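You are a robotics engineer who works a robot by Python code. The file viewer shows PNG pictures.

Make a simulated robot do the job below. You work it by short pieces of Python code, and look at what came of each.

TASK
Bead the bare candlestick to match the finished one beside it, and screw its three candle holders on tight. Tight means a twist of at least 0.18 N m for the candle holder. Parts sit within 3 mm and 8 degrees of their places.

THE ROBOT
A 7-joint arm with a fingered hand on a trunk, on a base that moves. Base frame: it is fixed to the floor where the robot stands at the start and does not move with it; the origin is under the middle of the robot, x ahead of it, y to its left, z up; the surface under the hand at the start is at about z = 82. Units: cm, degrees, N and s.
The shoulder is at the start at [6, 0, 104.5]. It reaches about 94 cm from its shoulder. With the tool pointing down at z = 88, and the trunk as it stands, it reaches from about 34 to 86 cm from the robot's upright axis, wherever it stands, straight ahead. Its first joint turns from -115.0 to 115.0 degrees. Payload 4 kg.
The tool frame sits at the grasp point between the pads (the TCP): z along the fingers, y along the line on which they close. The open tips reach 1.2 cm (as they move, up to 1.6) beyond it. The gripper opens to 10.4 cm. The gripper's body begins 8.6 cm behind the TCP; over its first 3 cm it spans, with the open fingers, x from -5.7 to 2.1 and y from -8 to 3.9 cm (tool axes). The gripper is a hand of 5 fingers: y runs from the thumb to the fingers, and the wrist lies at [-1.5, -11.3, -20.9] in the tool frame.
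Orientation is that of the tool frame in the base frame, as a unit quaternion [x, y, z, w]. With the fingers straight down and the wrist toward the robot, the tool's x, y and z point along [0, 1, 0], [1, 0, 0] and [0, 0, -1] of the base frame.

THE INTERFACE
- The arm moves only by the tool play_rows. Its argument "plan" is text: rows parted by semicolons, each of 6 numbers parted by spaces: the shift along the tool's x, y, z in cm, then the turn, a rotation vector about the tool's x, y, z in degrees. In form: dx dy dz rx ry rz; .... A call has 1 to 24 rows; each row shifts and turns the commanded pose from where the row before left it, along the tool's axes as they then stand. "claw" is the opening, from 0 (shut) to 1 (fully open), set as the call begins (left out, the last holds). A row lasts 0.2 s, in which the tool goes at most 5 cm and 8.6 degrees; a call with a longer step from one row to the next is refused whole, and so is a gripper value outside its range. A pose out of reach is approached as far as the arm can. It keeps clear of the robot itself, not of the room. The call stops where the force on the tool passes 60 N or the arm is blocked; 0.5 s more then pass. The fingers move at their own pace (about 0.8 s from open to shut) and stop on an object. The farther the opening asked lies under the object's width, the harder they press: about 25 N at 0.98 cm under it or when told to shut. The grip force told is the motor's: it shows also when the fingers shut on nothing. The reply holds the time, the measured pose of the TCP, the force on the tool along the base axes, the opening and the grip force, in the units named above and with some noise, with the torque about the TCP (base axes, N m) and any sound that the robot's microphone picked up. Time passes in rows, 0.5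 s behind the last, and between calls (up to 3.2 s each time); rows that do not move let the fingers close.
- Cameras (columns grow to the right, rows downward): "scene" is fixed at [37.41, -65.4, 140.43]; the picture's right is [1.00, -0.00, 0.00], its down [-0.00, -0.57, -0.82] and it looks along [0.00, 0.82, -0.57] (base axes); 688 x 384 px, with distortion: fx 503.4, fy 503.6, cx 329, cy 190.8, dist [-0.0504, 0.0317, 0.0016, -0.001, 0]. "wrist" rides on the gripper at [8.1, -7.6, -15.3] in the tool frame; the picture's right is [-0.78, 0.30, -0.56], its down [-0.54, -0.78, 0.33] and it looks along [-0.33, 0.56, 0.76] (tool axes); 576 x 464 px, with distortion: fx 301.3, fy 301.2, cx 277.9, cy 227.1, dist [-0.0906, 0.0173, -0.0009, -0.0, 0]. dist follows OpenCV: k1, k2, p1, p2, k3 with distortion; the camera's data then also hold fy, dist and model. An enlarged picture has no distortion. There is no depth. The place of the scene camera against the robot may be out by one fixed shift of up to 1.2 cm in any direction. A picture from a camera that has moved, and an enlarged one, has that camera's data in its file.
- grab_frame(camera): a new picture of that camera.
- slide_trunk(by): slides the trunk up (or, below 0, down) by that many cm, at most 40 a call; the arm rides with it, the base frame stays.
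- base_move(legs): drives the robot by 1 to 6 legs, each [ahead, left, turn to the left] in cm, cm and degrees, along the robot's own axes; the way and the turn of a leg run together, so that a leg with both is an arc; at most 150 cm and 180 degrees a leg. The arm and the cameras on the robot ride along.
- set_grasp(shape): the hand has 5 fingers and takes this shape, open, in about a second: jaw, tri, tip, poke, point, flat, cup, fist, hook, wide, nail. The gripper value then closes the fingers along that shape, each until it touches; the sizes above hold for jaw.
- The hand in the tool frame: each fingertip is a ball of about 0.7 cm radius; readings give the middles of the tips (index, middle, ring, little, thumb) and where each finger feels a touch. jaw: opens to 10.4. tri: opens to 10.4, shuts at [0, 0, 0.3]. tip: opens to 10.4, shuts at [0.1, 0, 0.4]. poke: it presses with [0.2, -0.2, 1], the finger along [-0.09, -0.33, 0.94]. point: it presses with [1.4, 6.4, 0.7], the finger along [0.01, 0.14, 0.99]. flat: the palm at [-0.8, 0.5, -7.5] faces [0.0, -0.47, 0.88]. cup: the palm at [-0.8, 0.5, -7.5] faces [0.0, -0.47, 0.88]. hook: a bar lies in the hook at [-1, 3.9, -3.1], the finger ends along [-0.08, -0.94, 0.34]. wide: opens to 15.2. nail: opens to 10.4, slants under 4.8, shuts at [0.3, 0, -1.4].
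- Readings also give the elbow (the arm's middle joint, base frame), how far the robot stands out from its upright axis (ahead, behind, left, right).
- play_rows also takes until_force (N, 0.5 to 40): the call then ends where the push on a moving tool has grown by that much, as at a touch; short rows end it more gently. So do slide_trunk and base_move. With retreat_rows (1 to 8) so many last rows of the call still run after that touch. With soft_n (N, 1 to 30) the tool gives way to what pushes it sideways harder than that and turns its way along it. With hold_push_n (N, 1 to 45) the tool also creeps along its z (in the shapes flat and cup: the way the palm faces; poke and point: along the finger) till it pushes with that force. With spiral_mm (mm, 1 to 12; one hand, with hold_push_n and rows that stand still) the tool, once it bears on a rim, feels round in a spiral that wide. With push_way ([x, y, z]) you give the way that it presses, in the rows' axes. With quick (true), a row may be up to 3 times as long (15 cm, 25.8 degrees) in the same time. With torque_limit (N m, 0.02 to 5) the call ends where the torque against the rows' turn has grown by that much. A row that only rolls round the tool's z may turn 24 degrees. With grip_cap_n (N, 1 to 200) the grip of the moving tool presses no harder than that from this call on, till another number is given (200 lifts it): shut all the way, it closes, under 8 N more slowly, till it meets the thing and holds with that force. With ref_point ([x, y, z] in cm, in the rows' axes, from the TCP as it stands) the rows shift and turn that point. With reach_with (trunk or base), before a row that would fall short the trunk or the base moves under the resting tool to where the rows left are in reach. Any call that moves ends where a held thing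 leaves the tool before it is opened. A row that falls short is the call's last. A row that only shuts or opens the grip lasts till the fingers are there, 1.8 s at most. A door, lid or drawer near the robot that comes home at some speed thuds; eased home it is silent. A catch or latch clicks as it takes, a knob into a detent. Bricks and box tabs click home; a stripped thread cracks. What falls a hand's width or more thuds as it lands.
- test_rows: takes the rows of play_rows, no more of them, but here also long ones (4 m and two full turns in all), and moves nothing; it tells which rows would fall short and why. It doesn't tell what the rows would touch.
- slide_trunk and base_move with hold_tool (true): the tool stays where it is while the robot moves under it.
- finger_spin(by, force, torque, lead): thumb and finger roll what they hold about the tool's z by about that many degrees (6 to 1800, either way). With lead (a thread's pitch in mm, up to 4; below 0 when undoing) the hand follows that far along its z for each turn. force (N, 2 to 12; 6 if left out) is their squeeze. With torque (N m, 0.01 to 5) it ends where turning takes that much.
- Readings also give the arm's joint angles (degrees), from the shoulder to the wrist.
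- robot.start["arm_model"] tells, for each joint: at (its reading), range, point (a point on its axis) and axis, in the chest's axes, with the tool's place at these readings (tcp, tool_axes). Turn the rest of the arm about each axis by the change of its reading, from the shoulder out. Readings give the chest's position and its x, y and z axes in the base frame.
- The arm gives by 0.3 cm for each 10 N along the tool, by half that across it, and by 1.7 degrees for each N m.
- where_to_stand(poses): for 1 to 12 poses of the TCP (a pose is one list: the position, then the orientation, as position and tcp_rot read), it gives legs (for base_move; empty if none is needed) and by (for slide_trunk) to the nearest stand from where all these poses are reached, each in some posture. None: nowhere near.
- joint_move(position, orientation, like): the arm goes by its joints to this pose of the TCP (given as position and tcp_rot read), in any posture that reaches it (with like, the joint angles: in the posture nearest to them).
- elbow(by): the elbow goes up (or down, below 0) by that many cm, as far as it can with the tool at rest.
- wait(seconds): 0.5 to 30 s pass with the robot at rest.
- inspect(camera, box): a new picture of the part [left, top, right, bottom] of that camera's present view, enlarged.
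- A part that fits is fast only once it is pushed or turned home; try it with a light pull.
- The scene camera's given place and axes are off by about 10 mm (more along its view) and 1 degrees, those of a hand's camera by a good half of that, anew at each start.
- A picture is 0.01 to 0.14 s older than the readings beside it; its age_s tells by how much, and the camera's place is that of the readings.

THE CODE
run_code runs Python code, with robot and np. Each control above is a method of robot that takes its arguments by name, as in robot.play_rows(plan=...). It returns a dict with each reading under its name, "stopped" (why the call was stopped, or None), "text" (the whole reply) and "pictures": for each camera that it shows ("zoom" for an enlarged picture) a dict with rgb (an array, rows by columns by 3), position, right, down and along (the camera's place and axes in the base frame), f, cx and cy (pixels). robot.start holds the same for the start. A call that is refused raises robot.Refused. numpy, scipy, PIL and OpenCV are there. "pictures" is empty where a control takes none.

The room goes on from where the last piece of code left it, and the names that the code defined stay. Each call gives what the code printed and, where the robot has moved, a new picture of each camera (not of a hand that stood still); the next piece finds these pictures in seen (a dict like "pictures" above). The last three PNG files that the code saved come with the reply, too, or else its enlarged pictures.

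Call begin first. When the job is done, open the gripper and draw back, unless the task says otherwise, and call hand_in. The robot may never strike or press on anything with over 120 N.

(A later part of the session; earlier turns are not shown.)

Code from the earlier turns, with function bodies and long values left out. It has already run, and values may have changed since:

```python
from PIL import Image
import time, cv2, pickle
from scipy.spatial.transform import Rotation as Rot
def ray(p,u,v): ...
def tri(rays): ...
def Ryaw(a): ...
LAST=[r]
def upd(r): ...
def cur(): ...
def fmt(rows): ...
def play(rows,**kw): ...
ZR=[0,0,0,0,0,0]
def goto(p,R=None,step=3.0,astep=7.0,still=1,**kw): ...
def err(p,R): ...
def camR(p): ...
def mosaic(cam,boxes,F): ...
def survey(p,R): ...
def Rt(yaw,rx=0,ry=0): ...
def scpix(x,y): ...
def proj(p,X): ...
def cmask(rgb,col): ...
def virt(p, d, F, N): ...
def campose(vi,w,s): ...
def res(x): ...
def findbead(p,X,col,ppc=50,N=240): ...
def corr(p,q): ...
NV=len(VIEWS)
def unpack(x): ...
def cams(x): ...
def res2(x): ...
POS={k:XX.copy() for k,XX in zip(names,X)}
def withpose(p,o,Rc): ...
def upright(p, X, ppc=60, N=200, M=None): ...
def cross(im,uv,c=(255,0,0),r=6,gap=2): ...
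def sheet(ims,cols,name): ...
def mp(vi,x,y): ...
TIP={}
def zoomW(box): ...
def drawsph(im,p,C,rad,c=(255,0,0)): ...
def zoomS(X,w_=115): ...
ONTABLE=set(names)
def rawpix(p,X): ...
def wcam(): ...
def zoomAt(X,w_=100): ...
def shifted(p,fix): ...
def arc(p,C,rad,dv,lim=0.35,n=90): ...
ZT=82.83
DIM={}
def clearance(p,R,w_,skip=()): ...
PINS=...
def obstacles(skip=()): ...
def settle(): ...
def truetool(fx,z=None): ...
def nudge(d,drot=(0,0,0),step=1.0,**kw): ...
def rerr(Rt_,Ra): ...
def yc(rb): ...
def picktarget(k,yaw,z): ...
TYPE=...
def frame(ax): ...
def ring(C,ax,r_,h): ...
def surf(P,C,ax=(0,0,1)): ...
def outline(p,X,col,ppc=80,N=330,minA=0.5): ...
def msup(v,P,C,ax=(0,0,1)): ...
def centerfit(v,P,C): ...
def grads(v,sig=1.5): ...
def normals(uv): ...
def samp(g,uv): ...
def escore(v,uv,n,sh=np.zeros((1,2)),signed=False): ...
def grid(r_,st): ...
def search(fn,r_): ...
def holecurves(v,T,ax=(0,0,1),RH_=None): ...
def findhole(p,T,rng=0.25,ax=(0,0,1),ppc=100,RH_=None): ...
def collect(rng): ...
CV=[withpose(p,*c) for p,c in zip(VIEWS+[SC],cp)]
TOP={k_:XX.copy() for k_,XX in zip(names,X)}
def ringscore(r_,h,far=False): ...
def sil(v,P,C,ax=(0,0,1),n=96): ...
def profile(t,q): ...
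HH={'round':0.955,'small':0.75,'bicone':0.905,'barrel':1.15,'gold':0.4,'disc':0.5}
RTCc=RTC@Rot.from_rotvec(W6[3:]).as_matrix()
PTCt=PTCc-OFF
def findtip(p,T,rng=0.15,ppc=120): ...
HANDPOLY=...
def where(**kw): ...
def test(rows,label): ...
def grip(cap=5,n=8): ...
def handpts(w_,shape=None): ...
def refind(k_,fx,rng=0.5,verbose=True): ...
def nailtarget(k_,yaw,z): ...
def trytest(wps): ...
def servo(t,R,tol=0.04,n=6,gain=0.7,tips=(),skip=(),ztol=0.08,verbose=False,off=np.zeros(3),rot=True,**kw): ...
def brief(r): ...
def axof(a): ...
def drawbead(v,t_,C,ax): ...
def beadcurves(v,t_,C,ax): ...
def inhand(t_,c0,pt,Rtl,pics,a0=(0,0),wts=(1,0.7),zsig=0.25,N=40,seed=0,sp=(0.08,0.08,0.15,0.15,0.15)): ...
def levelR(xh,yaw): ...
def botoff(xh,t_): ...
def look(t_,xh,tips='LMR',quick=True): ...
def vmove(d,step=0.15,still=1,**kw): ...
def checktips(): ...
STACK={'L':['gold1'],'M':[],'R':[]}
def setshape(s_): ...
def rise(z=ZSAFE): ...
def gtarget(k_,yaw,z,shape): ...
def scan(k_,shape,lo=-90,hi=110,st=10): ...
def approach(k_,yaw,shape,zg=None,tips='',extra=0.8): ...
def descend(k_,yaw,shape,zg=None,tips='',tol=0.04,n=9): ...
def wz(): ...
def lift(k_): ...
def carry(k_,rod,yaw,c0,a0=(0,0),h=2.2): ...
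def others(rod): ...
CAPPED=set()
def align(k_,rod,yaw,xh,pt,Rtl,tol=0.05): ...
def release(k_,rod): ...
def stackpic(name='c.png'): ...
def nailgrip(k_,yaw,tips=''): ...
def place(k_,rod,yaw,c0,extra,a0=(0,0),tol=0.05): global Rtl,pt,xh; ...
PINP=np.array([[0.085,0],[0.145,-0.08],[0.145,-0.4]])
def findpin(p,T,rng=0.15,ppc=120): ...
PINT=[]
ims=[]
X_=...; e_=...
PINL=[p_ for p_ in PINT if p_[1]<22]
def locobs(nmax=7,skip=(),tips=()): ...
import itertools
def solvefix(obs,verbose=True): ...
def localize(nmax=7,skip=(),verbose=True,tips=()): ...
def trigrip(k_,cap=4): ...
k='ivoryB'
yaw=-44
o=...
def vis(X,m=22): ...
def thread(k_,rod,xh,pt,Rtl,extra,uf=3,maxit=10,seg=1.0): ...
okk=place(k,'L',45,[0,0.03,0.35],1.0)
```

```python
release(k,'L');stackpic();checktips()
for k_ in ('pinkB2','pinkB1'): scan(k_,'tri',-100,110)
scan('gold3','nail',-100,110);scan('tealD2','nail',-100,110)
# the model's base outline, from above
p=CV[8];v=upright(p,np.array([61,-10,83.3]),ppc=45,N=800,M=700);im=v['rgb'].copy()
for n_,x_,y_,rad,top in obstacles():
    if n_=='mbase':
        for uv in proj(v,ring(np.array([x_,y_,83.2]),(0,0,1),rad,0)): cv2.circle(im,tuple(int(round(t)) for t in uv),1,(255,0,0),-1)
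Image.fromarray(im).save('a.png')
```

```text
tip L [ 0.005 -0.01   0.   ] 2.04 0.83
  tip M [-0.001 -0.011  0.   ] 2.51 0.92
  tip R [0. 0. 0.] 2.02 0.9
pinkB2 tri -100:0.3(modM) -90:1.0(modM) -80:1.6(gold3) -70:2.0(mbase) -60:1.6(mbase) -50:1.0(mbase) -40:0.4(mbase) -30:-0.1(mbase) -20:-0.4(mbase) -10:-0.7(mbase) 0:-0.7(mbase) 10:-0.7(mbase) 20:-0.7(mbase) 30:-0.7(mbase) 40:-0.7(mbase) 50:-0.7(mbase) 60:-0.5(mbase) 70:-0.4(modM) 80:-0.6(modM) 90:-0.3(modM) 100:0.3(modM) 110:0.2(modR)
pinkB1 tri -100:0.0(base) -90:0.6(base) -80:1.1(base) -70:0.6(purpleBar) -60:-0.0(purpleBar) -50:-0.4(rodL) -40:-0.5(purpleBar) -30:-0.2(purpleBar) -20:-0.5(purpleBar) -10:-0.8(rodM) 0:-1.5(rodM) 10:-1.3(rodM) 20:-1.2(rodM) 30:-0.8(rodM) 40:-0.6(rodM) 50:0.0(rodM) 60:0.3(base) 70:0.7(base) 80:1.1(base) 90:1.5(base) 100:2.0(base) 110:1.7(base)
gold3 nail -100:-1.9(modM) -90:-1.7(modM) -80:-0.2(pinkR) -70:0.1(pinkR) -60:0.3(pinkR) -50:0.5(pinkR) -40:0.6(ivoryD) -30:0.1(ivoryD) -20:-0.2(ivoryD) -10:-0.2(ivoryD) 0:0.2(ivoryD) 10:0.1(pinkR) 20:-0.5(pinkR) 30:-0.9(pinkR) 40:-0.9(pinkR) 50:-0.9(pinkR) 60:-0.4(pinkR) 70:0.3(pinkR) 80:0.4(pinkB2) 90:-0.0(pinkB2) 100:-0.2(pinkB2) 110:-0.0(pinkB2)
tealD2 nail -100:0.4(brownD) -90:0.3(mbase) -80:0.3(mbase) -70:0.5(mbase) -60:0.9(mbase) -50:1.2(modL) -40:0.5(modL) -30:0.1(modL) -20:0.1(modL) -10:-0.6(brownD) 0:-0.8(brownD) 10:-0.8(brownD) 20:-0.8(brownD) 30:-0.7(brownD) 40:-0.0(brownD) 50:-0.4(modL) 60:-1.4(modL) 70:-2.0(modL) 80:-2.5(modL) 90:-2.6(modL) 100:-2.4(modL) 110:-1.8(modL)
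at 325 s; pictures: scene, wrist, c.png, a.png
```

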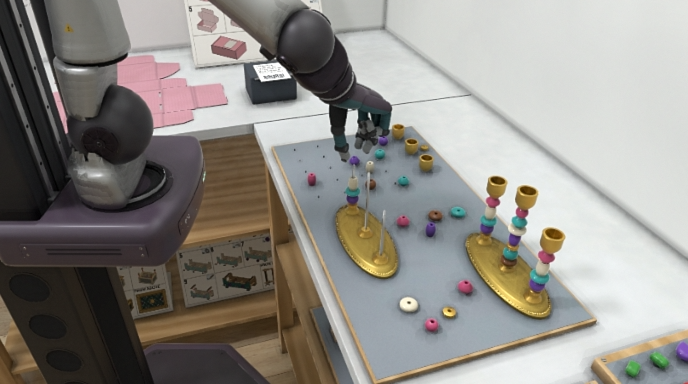

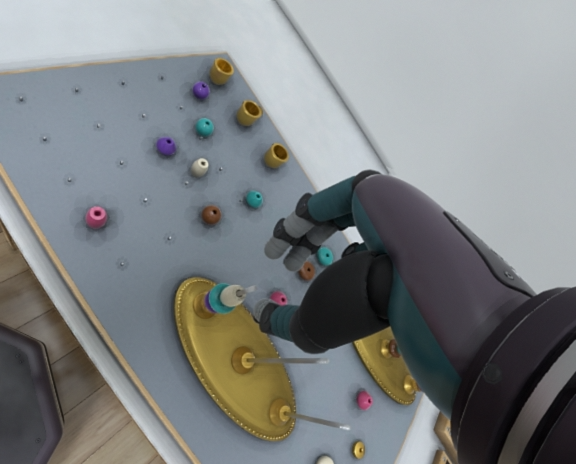

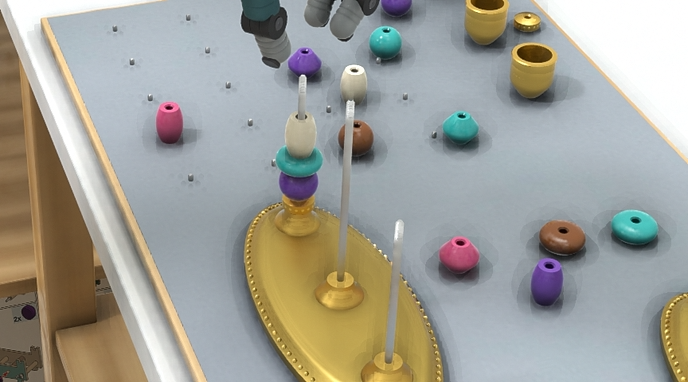

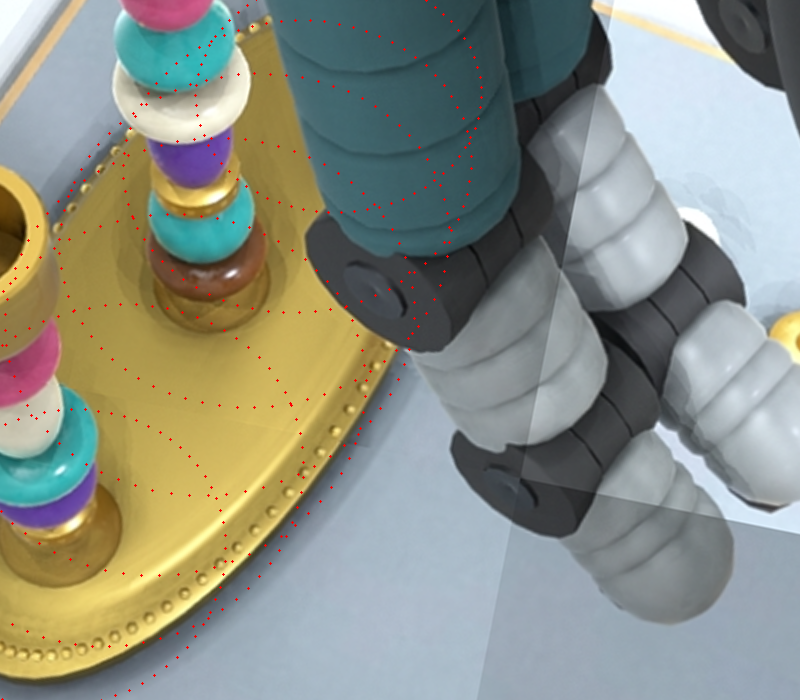

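```python
k='pinkB2';yaw=-70
o=approach(k,yaw,'tri',zg=84.1)
if o: o=descend(k,yaw,'tri',zg=84.1)
if o: sheet([o[2]['rgb'],zoomS(POS[k]+[0,0,1.5])['rgb']],2,'a.png');print(o[0]-picktarget(k,yaw,84.1))
if o and np.hypot(*(o[0]-picktarget(k,yaw,84.1))[:2])<0.08: print(trigrip(k))
```

```text
clearance (1.9, 'modL')
  fix [ 0.13  -0.208  0.099] [-0.024 -0.004  0.022] gold3:0.001
  refind pinkB2 [-0.028 -0.021  0.   ] 2.32 1.09
  fix [ 0.123 -0.22   0.084] [-0.022 -0.011  0.044] pinkB2:0.001 gold3:0.002
  err [-0.079  0.119  0.078] [0.19 0.19 0.02] F [-0.38, -0.31, 0.17]
  err [-0.074  0.008  0.002] [0.28 0.23 0.07] F [0.0, 0.18, 0.02]
  NO LANDMARKS
  err [-0.017 -0.274 -0.209] [0.26 0.12 0.14] F [0.19, -0.07, 0.18]
  NO LANDMARKS
  err [-0.008  0.027 -0.125] [0.31 0.15 0.07] F [0.05, 0.13, 0.25]
  NO LANDMARKS
  err [ 0.072 -0.007 -0.02 ] [0.23 0.29 0.11] F [0.03, 0.08, 1.13]
  NO LANDMARKS
  err [ 0.007  0.019 -0.152] [0.25 0.19 0.1 ] F [-0.7, -0.65, 2.96]
  NO LANDMARKS
  err [ 0.011  0.061 -0.122] [0.28 0.24 0.03] F [-0.51, -0.3, 3.6]
  NO LANDMARKS
  err [ 0.029 -0.048  0.001] [-0.02  0.02  0.02] F [-2.46, -1.04, 8.06]
  err [-0.161  0.119  0.024] [-0.11 -0.12 -0.14] F [-2.92, -0.74, 6.92]
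  NO LANDMARKS
  err [-0.047 -0.131 -0.086] [0.02 0.25 0.29] F [0.82, -0.55, 5.63]
  NO LANDMARKS
  err [ 0.001 -0.091  0.124] [-0.12  0.31  0.09] F [1.95, -0.4, 6.34]
  err [-0.078  0.205  0.074] [0.09 0.19 0.1 ] F [1.52, 0.14, 3.45]
[ 0.078 -0.205 -0.024]
at 349 s; pictures: scene, wrist, a.png
```

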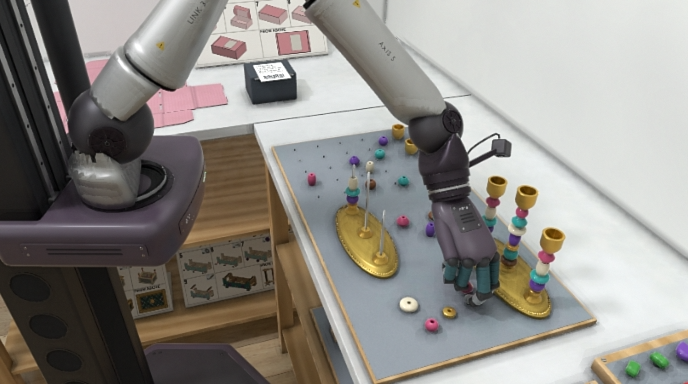

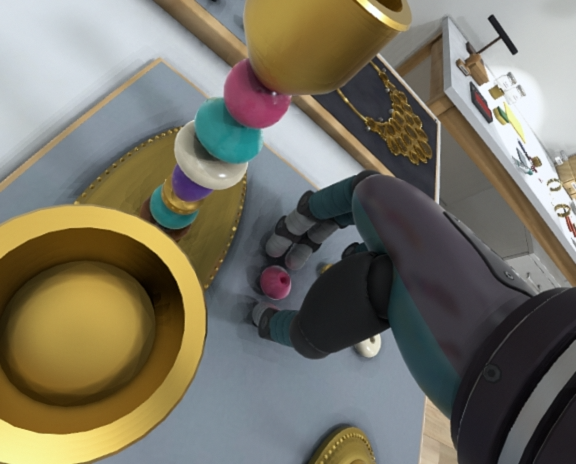

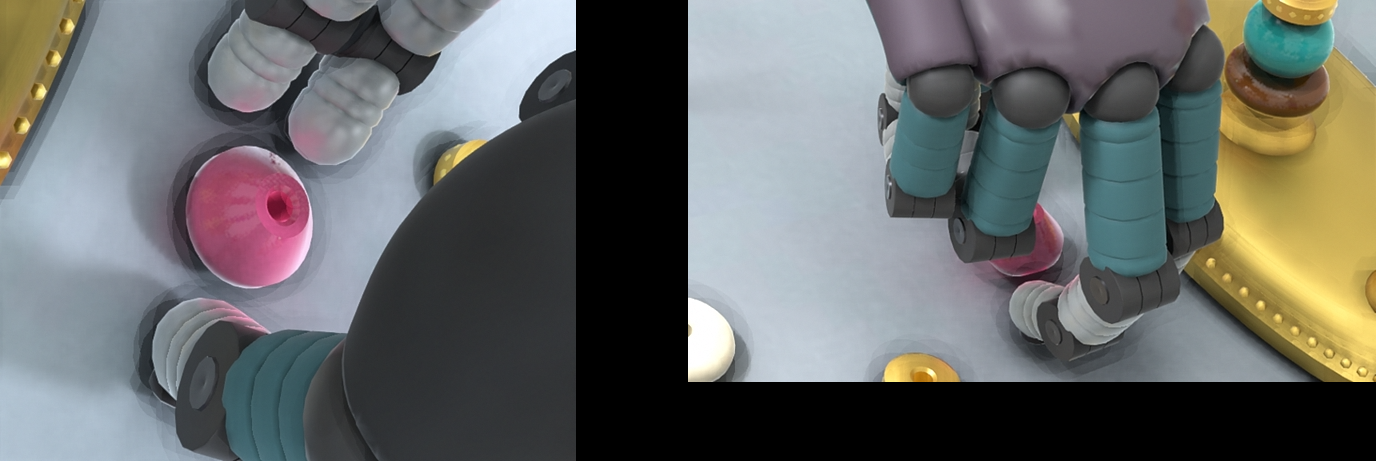

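```python
def findwhole(p,k_,rng=0.35,ppc=100):
    T=TOP[k_];C=POS[k_];v=grads(virt(p,T-p['position'],ppc*np.linalg.norm(T-p['position']),460),1.8)
    cs=beadcurves(v,TYPE[k_],C,np.array([0,0,1.]));W=sum(c[2] for c in cs)
    sh,sc_,bg=search(lambda G:sum(ww*escore(v,uv,n,G) for uv,n,ww in cs)/W,rng*ppc)
    return ray(v,*(np.array([v['cx'],v['cy']])+sh))[1],sc_,bg,v
NOBS=[0]
def locobs(nmax=7,skip=(),tips=()):
    obs=[];zs=[];c=wcam()
    LM=[(k_,TOP[k_],findhole,0) for k_ in ONTABLE if k_ not in skip]+[('tip'+k_,TIP[k_],findtip,0) for k_ in tips]+[('pin%d'%i,p_,findpin,15) for i,p_ in enumerate(PINL)]
    LM=[l for l in LM if vis(l[1],12) and (c['position']-l[1])[2]/np.linalg.norm(c['position']-l[1])>0.42]
    LM.sort(key=lambda l:np.linalg.norm(l[1]-c['position'])+l[3])
    for k_,T,fn,_ in LM:
        if len(obs)>=nmax: break
        z=None
        for z_ in zs:
            u,v=proj(z_,T)
            if 70<u<506 and 70<v<390: z=z_;break
        if z is None: z=zoomAt(T,130);zs.append(z)
        o=fn(z,T,0.35)
        if o and o[1]>(2.2 if fn is findhole else 1.8) and o[1]/o[2]>(1.7 if fn is findhole else 2.0): obs.append((T,z['position'],o[0],k_))
        elif fn is findhole:
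            o=findwhole(z,k_)
            if o[1]>1.6 and o[1]/o[2]>1.7: obs.append((T,z['position'],o[0],k_+'*'))
    NOBS[0]=len(obs);return obs
def servo(t,R,tol=0.04,n=6,gain=0.7,tips=(),skip=(),ztol=0.08,verbose=False,off=np.zeros(3),rot=True,**kw):
    if np.isscalar(R): R=Ryaw(R)
    for i in range(n+1):
        settle(); fx=localize(skip=skip,tips=tips,verbose=verbose or i==0); pt,Rtl,zw=truetool(fx); e=t-(pt+Rtl@off); re=rerr(R,Rtl);F=np.array(LAST[0]['mean force'])
        print('  err',e,re.round(2),'F',F,'n',NOBS[0])
        if NOBS[0]==0: raise RuntimeError('no landmarks')
        if np.linalg.norm(F)>4: raise RuntimeError('touching')
        if F[2]>1.0: e[2]=max(e[2],0.06)
        if (np.hypot(e[0],e[1])<tol and abs(e[2])<ztol and F[2]<1.5) or i==n: break
        if np.linalg.norm(e)>1.0: raise RuntimeError('too far')
        nudge(e*np.where(abs(e)>0.2,0.9,gain),re if (rot and np.linalg.norm(re)>0.6) else (0,0,0),**kw)
    return pt,Rtl,zw,fx
vmove([0,0,0.25]);r=settle();brief(r)
o=servo(picktarget(k,yaw,84.17),yaw,n=8,ztol=0.07,verbose=True)
sheet([o[2]['rgb'],zoomS(POS[k]+[0,0,1.5])['rgb']],2,'a.png')
```

```text
w 3.02 f 0.2 tips [ 0.97  2.17  0.35 -0.79  2.21  0.33 -0.05 -2.27  0.24] touch None F [-0.23, 0.43, -0.27] None
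  fix [ 0.018 -0.071 -0.11 ] [ 0.013 -0.04   0.018] pinkB2*:0.001 ivoryD:0.001
  err [-0.072  0.237  0.013] [0.1  0.13 0.04] F [-0.11  0.34  0.23] n 2
  NO LANDMARKS
  err [ 0.089 -0.021 -0.04 ] [0.12 0.06 0.02] F [-0.03 -0.18  0.03] n 0
Traceback (most recent call last):
  File "code51", line 38, in <module>
    o=servo(picktarget(k,yaw,84.17),yaw,n=8,ztol=0.07,verbose=True)
  File "code51", line 30, in servo
    if NOBS[0]==0: raise RuntimeError('no landmarks')
                   ^^^^^^^^^^^^^^^^^^^^^^^^^^^^^^^^^^
RuntimeError: no landmarks
at 352 s; pictures: scene, wrist, 1244_zoom.png, 1247_zoom.png, 1248_zoom.png
```

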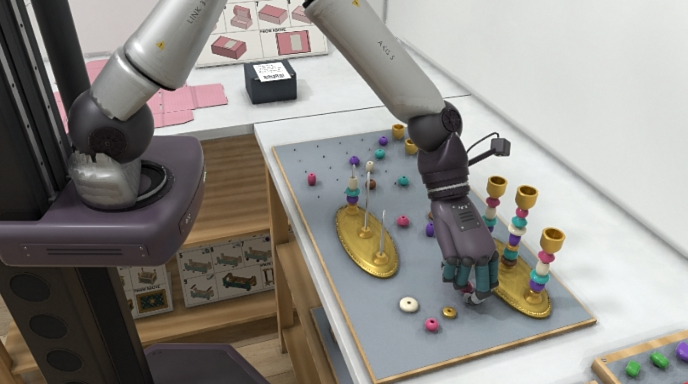

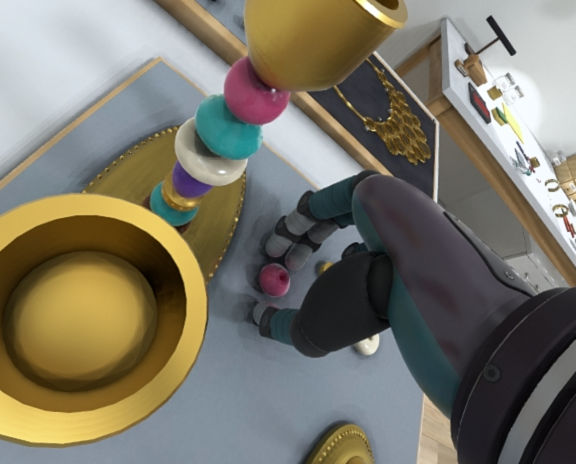

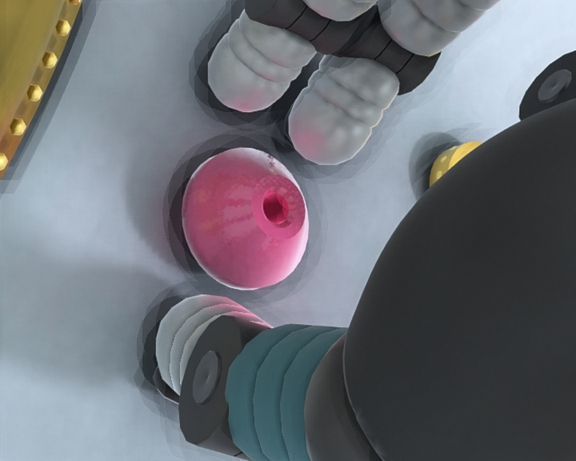

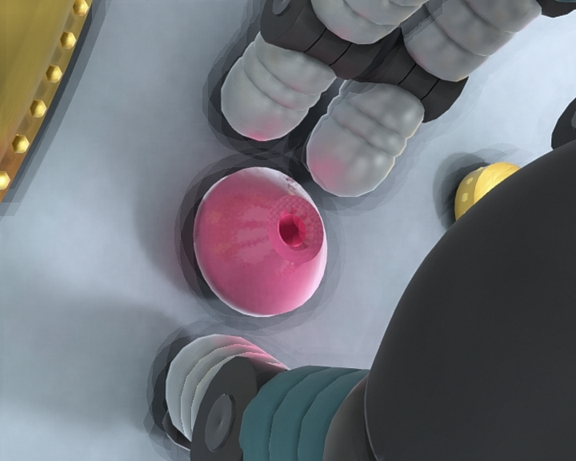

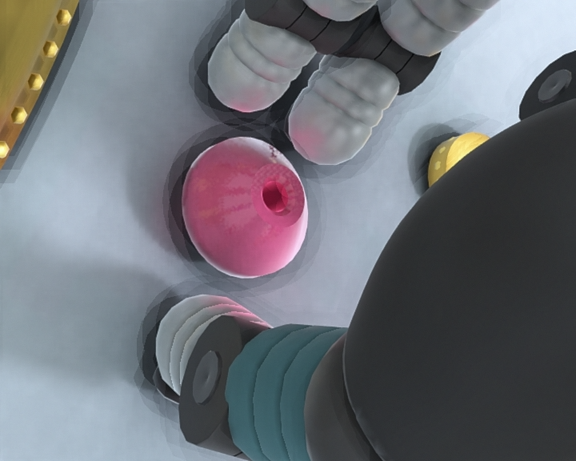

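```python
z=zoomAt(TOP[k],100);o=findwhole(z,k);o2=findhole(z,TOP[k],0.35);print(o[1],o[2],o2[1],o2[2],np.linalg.norm(o[0]-o2[0])*18)
fx=solvefix([(TOP[k],z['position'],o[0],k)]);v=shifted(o[3],fx);Image.fromarray(drawbead(v,'bicone',POS[k],np.array([0,0,1.]))).save('a.png')
```

```text
2.325279085325723 1.3729398070771346 1.7349664326376364 1.1298258211643002 0.023524090072690094
  fix [ 0.062 -0.071  0.028] [ 0.  0. -0.] pinkB2:0.000
at 352 s; pictures: a.png
```

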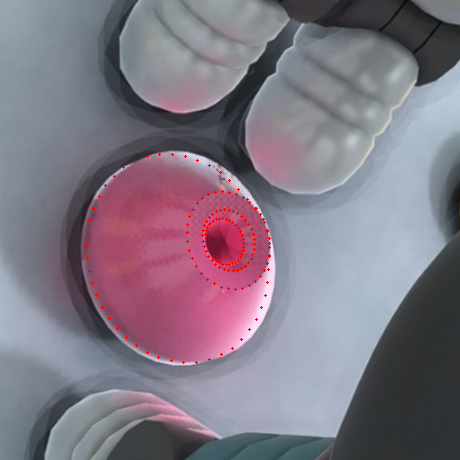

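```python
def locobs(nmax=7,skip=(),tips=()):
    obs=[];zs=[];c=wcam()
    LM=[(k_,TOP[k_],findhole,0) for k_ in ONTABLE if k_ not in skip]+[('tip'+k_,TIP[k_],findtip,0) for k_ in tips]+[('pin%d'%i,p_,findpin,15) for i,p_ in enumerate(PINL)]
    LM=[l for l in LM if vis(l[1],12) and (c['position']-l[1])[2]/np.linalg.norm(c['position']-l[1])>0.42]
    LM.sort(key=lambda l:np.linalg.norm(l[1]-c['position'])+l[3])
    for k_,T,fn,_ in LM:
        if len(obs)>=nmax: break
        z=None
        for z_ in zs:
            u,v=proj(z_,T)
            if 70<u<506 and 70<v<390: z=z_;break
        if z is None: z=zoomAt(T,130);zs.append(z)
        o=fn(z,T,0.35)
        if o and o[1]>(2.2 if fn is findhole else 1.8) and o[1]/o[2]>(1.7 if fn is findhole else 2.0): obs.append((T,z['position'],o[0],k_))
        elif fn is findhole:
            o2=findwhole(z,k_)
            if o and o2[1]>1.6 and o2[1]/o2[2]>1.4 and np.linalg.norm(o[0]-o2[0])*np.linalg.norm(T-c['position'])<0.06: obs.append((T,z['position'],(o[0]+o2[0])/2,k_+'*'))
    NOBS[0]=len(obs);return obs
o=servo(picktarget(k,yaw,84.17),yaw,n=8,ztol=0.07,verbose=True)
if np.hypot(*(o[0]-picktarget(k,yaw,84.1))[:2])<0.07: print(trigrip(k))
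```

```text
fix [ 0.072 -0.068  0.022] [ 0.  0. -0.] pinkB2*:0.000
  err [ 0.016  0.048 -0.062] [0.12 0.05 0.02] F [-0.54  0.16  0.12] n 1
  fix [ 0.217 -0.108  0.002] [0.001 0.002 0.001] pinkB2*:0.001
  err [-0.054 -0.021  0.003] [0.14 0.04 0.08] F [0.46 0.02 0.48] n 1
  fix [-0.009 -0.122  0.085] [ 0. -0. -0.] pinkB2*:0.001
  err [ 0.024 -0.037 -0.032] [0.11 0.09 0.1 ] F [0.04 0.29 0.49] n 1
  fix [-0.017 -0.127  0.091] [ 0. -0. -0.] pinkB2*:0.001
  err [ 0.022 -0.043 -0.037] [0.11 0.08 0.1 ] F [ 0.11 -0.07  0.07] n 1
  fix [ 0.104  0.023 -0.048] [-0.     0.001  0.   ] pinkB2*:0.000
  err [0.131 0.008 0.002] [ 0.11  0.09 -0.01] F [0.82 0.4  1.39] n 1
  fix [ 0.124 -0.072  0.008] [0.001 0.001 0.   ] pinkB2*:0.001
  err [-0.011 -0.02   0.024] [0.02 0.01 0.09] F [ 0.02 -0.3   1.91] n 1
  fix [ 0.067 -0.049  0.011] [0. 0. 0.] pinkB2*:0.000
  err [-0.113  0.02  -0.089] [ 0.19 -0.01  0.01] F [ 0.23  0.04 -0.16] n 1
  fix [ 0.108 -0.013 -0.026] [0.    0.001 0.   ] pinkB2*:0.000
  err [-0.003  0.048 -0.03 ] [0.04 0.17 0.06] F [0.03 0.38 2.5 ] n 1
  fix [ 0.139 -0.077  0.007] [ 0.001  0.001 -0.   ] pinkB2*:0.001
  err [0.128 0.104 0.055] [0.15 0.14 0.03] F [ 0.6  -0.05 -0.33] n 1
at 362 s; pictures: scene, wrist, 1281_zoom.png, 1284_zoom.png, 1285_zoom.png
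```

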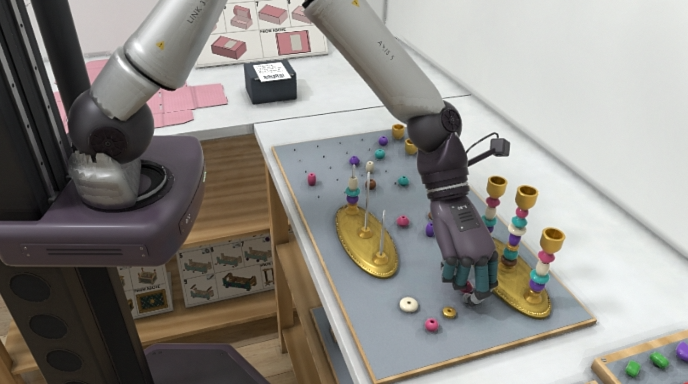

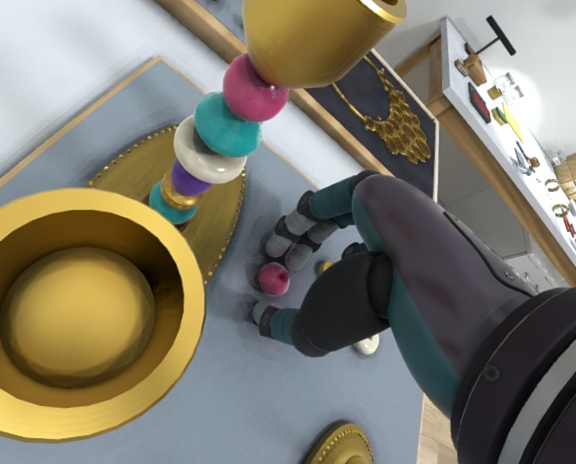

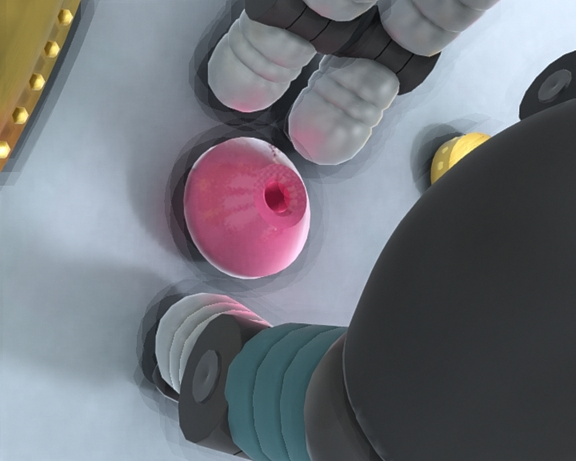

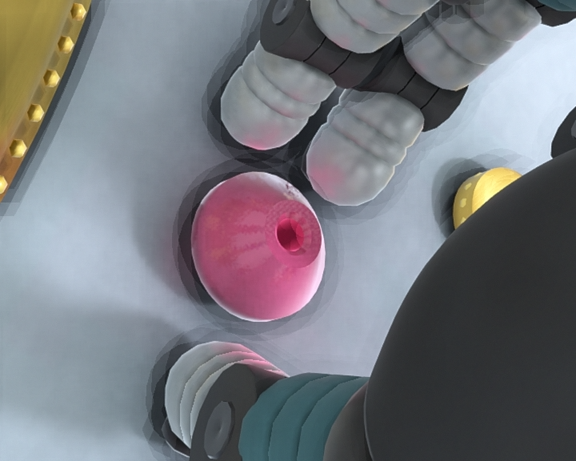

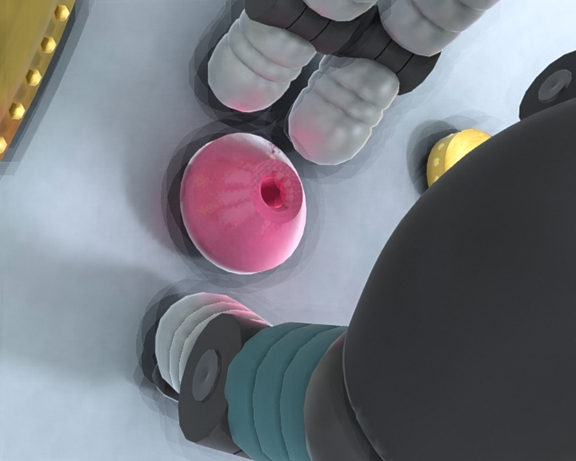

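```python
o=servo(picktarget(k,yaw,84.19),yaw,n=6,ztol=0.07,tol=0.07)
if np.hypot(*(o[0]-picktarget(k,yaw,84.1))[:2])<0.08: print(trigrip(k))
```

```text
fix [ 0.143 -0.075  0.005] [ 0.001  0.001 -0.   ] pinkB2*:0.001
  err [0.121 0.102 0.079] [0.14 0.15 0.02] F [ 0.48  0.39 -0.04] n 1
  err [-0.015 -0.036 -0.073] [0.07 0.06 0.01] F [-0.08  0.13 -0.36] n 1
  err [-0.008 -0.032 -0.078] [0.07 0.06 0.01] F [ 0.05 -0.03 -0.19] n 1
  err [-0.014 -0.006  0.002] [ 0.02  0.13 -0.02] F [-0.05  0.32  2.27] n 1
  err [-0.006  0.006  0.008] [ 0.03  0.13 -0.  ] F [-0.01 -0.15  2.31] n 1
  err [ 0.014 -0.057 -0.033] [0.12 0.06 0.  ] F [-0.33 -0.17  0.15] n 1
  w 1.35 f 4.0 tips [ 0.86  1.22  0.4  -0.84  1.42  0.34  0.07 -1.65  0.34] touch [[0.62, 0.91, 0.47], [-0.58, 0.91, 0.31], None, None, [0.08, -1.21, 0.59]] F [0.07, 0.57, 1.37] None
  w 1.34 f 4.3 tips [ 0.86  1.22  0.4  -0.84  1.42  0.34 -0.05 -1.64  0.28] touch [[0.6, 0.88, 0.44], [-0.63, 0.92, 0.38], None, None, [-0.01, -1.01, 0.32]] F [0.37, -0.31, -0.24] None
  w 1.48 f 4.4 tips [ 0.78  1.42  0.43 -0.84  1.42  0.34  0.08 -1.61  0.3 ] touch [[0.52, 0.81, 0.4], [-0.68, 0.84, 0.41], None, None, [0.03, -1.16, 0.34]] F [-0.06, -0.02, 0.06] None
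False
at 372 s; pictures: scene, wrist, b.png
```

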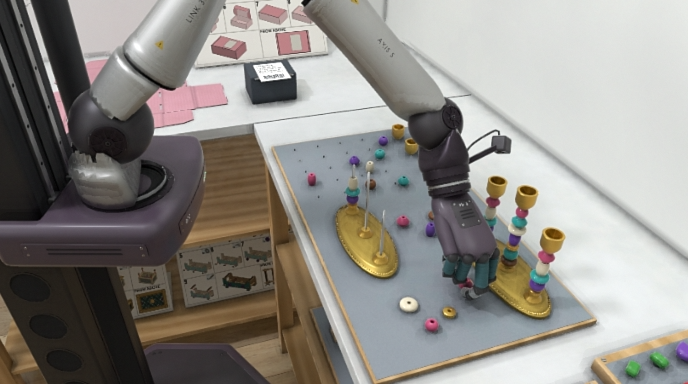

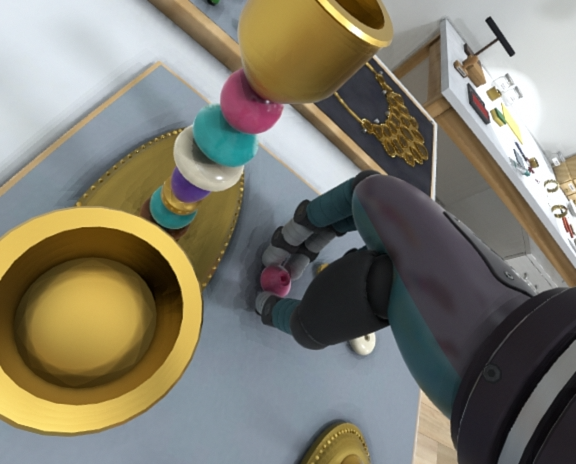

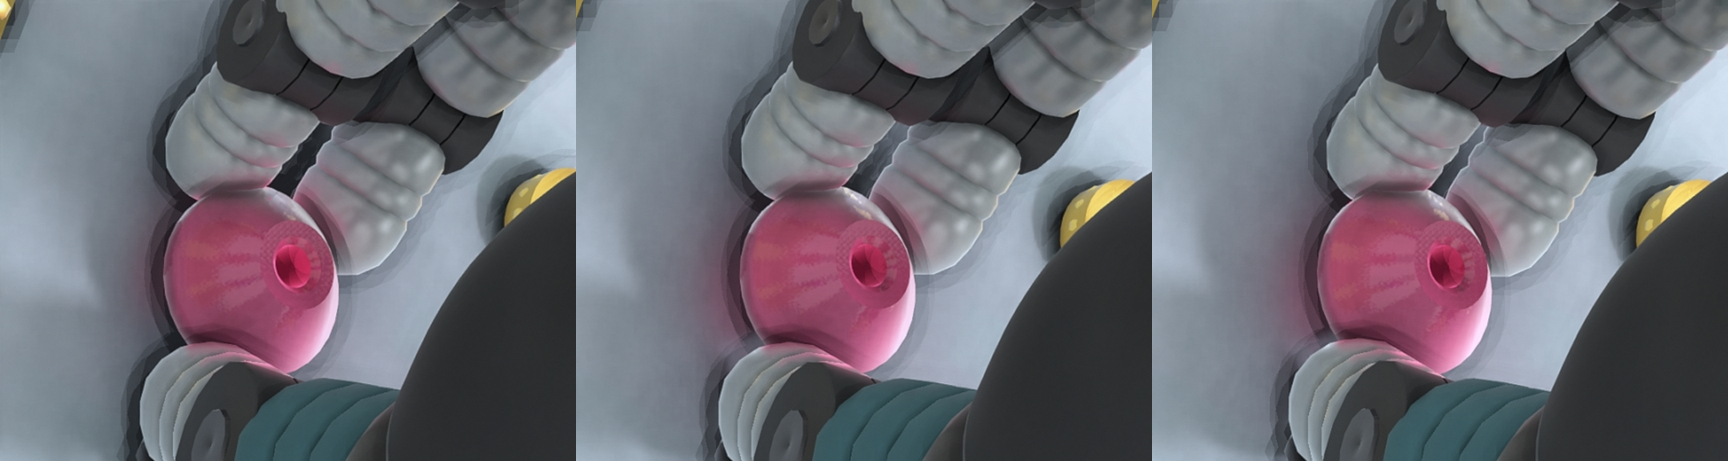

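```python
def creep(k_,c0,sec=4):
    p0,Ra=cur();out=[]
    for i in range(2):
        z=wz();Rtl_=camR(z)@RTCc.T;pt_=z['position']-Rtl_@PTCt
        x,_=inhand(TYPE[k_],np.array(c0),pt_,Rtl_,[z],zsig=0.03,sp=(0.05,0.05,0.02,0.08,0.08));out.append(x)
        if i==0: upd(robot.wait(seconds=sec))
    return np.linalg.norm((out[0]-out[1])[:3])
c=creep(k,[0,0,0.42]);print(c)
if c<0.03: okk=place(k,'L',45,[0,0,0.42],0.35);print(okk)
```

```text
in hand: centre [-0.057  0.031  0.42 ] tilt deg [ 2.6 -1.5] score 5.05
  in hand: centre [-0.037  0.031  0.423] tilt deg [ 2.5 -2. ] score 5.42
0.0203880599210778
  w 1.4 f 4.1 tips [ 0.87  1.32  0.36 -0.85  1.28  0.32  0.02 -1.75  0.33] touch [[0.63, 0.93, 0.4], [-0.58, 0.74, 0.42], None, None, [0.04, -1.18, 0.27]] F [-0.14, 0.36, -0.01] None
  in hand: centre [0.031 0.035 0.471] tilt deg [-1.6 -2.4] score 8.74
  bottom [41.487  6.591 95.973] axis [-0.4 -2.8]
  in hand: centre [-0.03   0.055  0.495] tilt deg [-1.2 -3.7] score 8.72
  bottom [41.78   6.449 95.322] axis [-0.9 -0.6]
  fix [-0.012  0.022 -0.058] [-0.008  0.041 -0.004] tipM:0.002 xpink:0.004 xbrown:0.003 ivoryA:0.002 pinkB1:0.002 xpurple:0.004 tealB:0.002
  err [ 0.01   0.09  -0.011] [-0.02  0.42 -0.03] F [-0.01 -0.08 -0.35] n 7
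  err [ 0.007  0.091 -0.02 ] [-0.02  0.43 -0.03] F [-0.18  0.14 -0.17] n 7
  err [-0.074  0.027  0.033] [-0.04  0.42 -0.04] F [-0.16 -0.32  0.56] n 7
  err [-0.043 -0.042 -0.02 ] [-0.04  0.43 -0.04] F [-0.23 -0.25 -0.11] n 7
  err [-0.044 -0.039 -0.018] [-0.04  0.42 -0.04] F [ 0.11 -0.01  0.04] n 7
  err [ 0.092 -0.005 -0.072] [-0.03  0.43 -0.02] F [ 0.3  -0.19 -0.43] n 7
  err [ 0.01   0.034 -0.018] [-0.04  0.41 -0.04] F [ 0.01 -0.19 -0.06] n 7
  depth 0.68 off [0.009 0.015] F [ 0.92  1.54 -0.05] w 1.44 4.2
  depth 1.65 off [-0.009  0.009] F [0.78 1.   0.13] w 1.48 3.9
  depth 2.19 off [-0.01   0.071] F [ 0.62 -1.02  0.3 ] w 1.49 3.9
  in hand: centre [-0.053  0.05   0.439] tilt deg [-2.  -3.3] score 9.01
  bottom [41.585  6.48  91.687] axis [ 0.4 -0.3]
  final depth 2.13 of 1.81 off [-0.009  0.058]
True
at 403 s; pictures: scene, wrist, b.png, a.png
```

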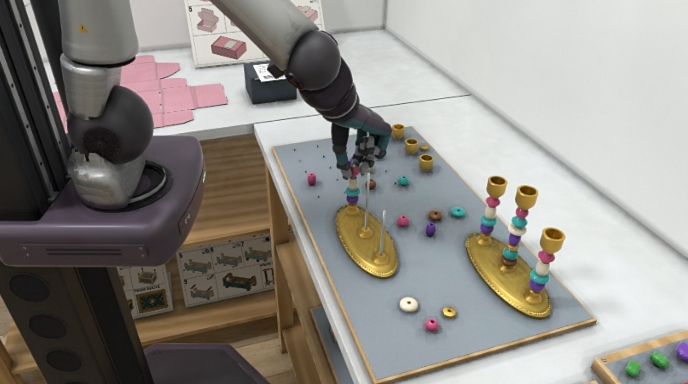

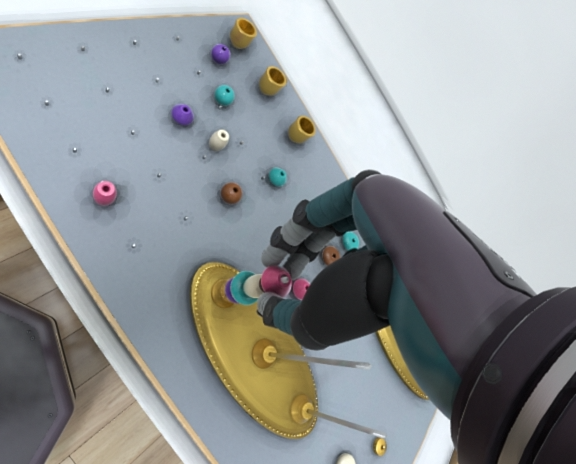

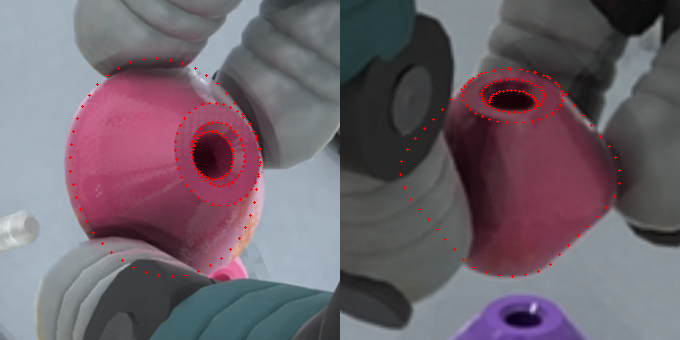

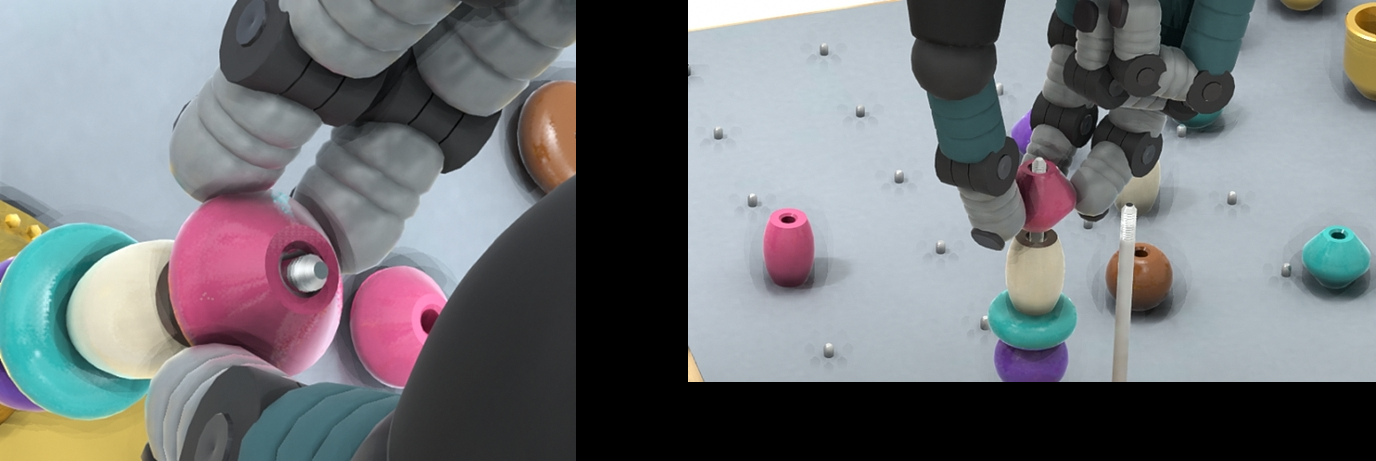

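```python
_ob1=obstacles
def obstacles(skip=()):
    ob=_ob1(skip)
    for rod_ in 'LMR':
        if 'rod'+rod_ in skip: continue
        z=85.38
        for b in STACK[rod_]:
            z+=2*DIM[b][1];ob.append(('st'+rod_,*TIP[rod_][:2],DIM[b][0],z))
        if rod_ in CAPPED: ob.append(('cap'+rod_,*TIP[rod_][:2],1.65,z+3.0))
    return ob
release(k,'L');stackpic();checktips()
scan('gold3','nail',-100,120);scan('gold2','nail',60,130);scan('purpleA','tri',-100,130);scan('tealR','tri',-100,130)
```

```text
tip L [ 0.006 -0.012  0.   ] 3.69 1.56
  tip M [ 0.002 -0.015  0.   ] 2.64 1.04
  tip R [ 0.018 -0.006  0.   ] 2.28 0.91
gold3 nail -100:-1.9(modM) -90:-1.7(modM) -80:-0.2(pinkR) -70:0.1(pinkR) -60:0.3(pinkR) -50:0.5(pinkR) -40:0.6(ivoryD) -30:0.1(ivoryD) -20:-0.2(ivoryD) -10:-0.2(ivoryD) 0:0.2(ivoryD) 10:0.1(pinkR) 20:-0.5(pinkR) 30:-0.9(pinkR) 40:-0.9(pinkR) 50:-0.9(pinkR) 60:-0.4(pinkR) 70:0.3(pinkR) 80:0.9(pinkR) 90:1.3(pinkR) 100:1.7(pinkR) 110:2.1(pinkR) 120:1.7(ivoryD)
gold2 nail 60:-0.4(c2) 70:0.1(c2) 80:0.6(c2) 90:0.9(c2) 100:1.3(c2) 110:0.5(c1) 120:-0.2(c1) 130:-0.5(c1)
purpleA tri -100:0.3(tealR) -90:0.2(tealR) -80:0.3(tealR) -70:0.7(c2) -60:0.0(c2) -50:-0.3(c2) -40:-0.3(c2) -30:-0.3(c2) -20:-0.3(c2) -10:-0.2(c1) 0:-0.8(c1) 10:-0.8(c1) 20:-0.8(c1) 30:-0.8(c1) 40:-0.8(c1) 50:-0.8(c1) 60:-0.8(c1) 70:-0.8(c1) 80:-0.4(c1) 90:-0.1(c1) 100:-0.1(c1) 110:-0.0(c1) 120:0.3(c1) 130:0.5(c1)
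tealR tri -100:0.5(pin) -90:0.5(pin) -80:0.5(pin) -70:0.6(pin) -60:0.6(pin) -50:0.8(pin) -40:1.0(pin) -30:1.2(pin) -20:1.0(c2) -10:0.4(c2) 0:0.0(c2) 10:0.0(c2) 20:0.1(c2) 30:-0.0(c2) 40:0.3(c2) 50:0.5(purpleA) 60:0.2(purpleA) 70:0.2(purpleA) 80:0.3(purpleA) 90:0.2(purpleA) 100:0.3(purpleA) 110:0.5(pin) 120:0.6(pin) 130:0.4(pin)
at 408 s; pictures: scene, wrist, c.png
```

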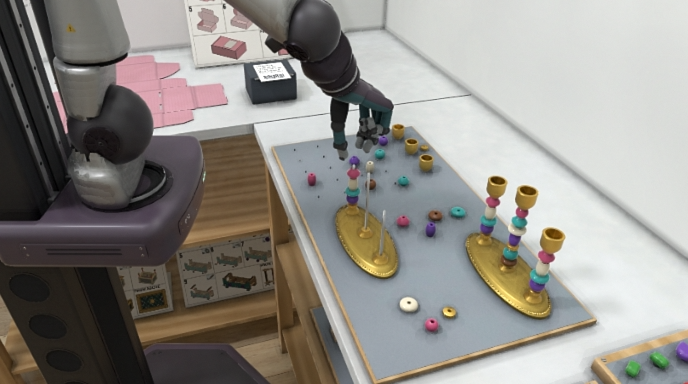

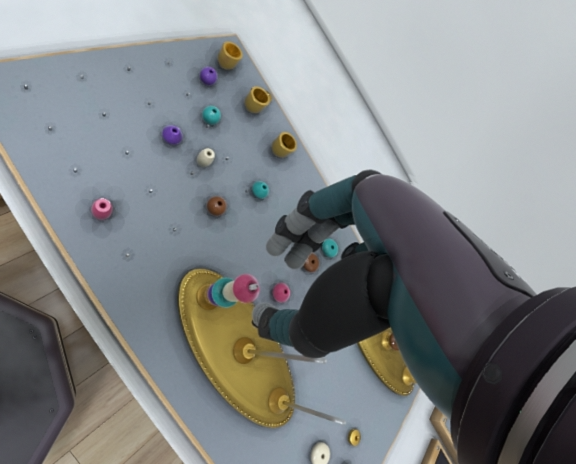

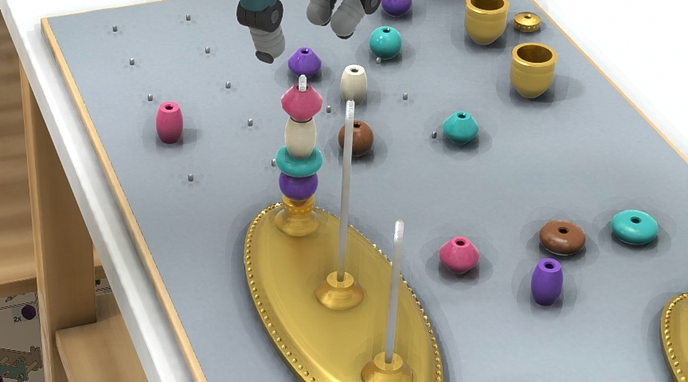

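```python
k='gold3';yaw=100
o=approach(k,yaw,'nail',extra=0.9,tips='MR')
if o: print(LAST[0]['joint angles']);o=descend(k,yaw,'nail',tol=0.06)
if o: sheet([o[2]['rgb'],zoomS(POS[k]+[0,0,1.5])['rgb']],2,'a.png');print(nailgrip(k,yaw))
```

```text
clearance (1.7, 'pinkR')
  fix [-0.092 -0.007  0.039] [-0.002 -0.085 -0.02 ] pinkR:0.005 ivoryD:0.005 purpleBar:0.003 pinkB1:0.002 brownD:0.007 tealD2:0.005
  refind gold3 [0.008 0.01  0.   ] 2.29 1.15
  fix [-0.1   -0.005  0.041] [-0.007 -0.094 -0.021] pinkR:0.004 ivoryD:0.007 gold3:0.002 purpleBar:0.003 pinkB1:0.003 brownD:0.008 tealD2:0.005
  err [0.1   0.141 0.12 ] [ 0.03 -0.   -0.  ] F [ 0.02  0.35 -0.34] n 7
  err [ 0.106 -0.043 -0.013] [ 0.02 -0.02 -0.01] F [ 0.07 -0.35 -0.19] n 7
[21.7, 54.2, -10.4, 67.0, 36.0, 87.0, -140.7]
  fix [-0.082 -0.095  0.006] [-0.044 -0.01  -0.028] pinkR:0.004 ivoryD:0.006 gold3*:0.003 purpleBar:0.002 pinkB1:0.002
  err [ 0.083 -0.17  -0.12 ] [-0.01  0.03 -0.01] F [ 0.03  0.21 -0.19] n 5
  err [-0.039 -0.02  -0.06 ] [0.02 0.04 0.  ] F [ 0.59 -0.27  0.23] n 5
STOPPED: stopped in row 6: the force on the tool changed by as much as was asked; the commanded pose now lies on the row's line, as far along as the tool got
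  touch [-0.05   0.068  0.032] [-0.05, 0.21, -0.01]
  w 1.26 f 4.6 tips [ 0.35  1.25 -1.41 -0.94 -0.31 -5.58  0.31 -1.56 -1.5 ] touch [[0.33, 0.85, -1.28], None, None, None, [0.4, -0.95, -1.1]] F [0.44, -0.72, 2.97] None
  w 1.17 f 5.2 tips [ 0.23  1.19 -1.37 -0.94 -0.31 -5.58  0.31 -1.56 -1.5 ] touch [[0.33, 0.71, -1.18], None, None, None, [0.39, -1.02, -0.79]] F [-0.13, 0.44, -0.02] None
  w 1.15 f 4.7 tips [ 0.44  1.18 -1.27 -0.89 -0.3  -5.71  0.31 -1.56 -1.5 ] touch [[0.24, 0.67, -1.21], None, None, None, [0.5, -0.93, -0.79]] F [0.05, -0.16, -0.09] None
True
at 428 s; pictures: scene, wrist, a.png, b.png
```

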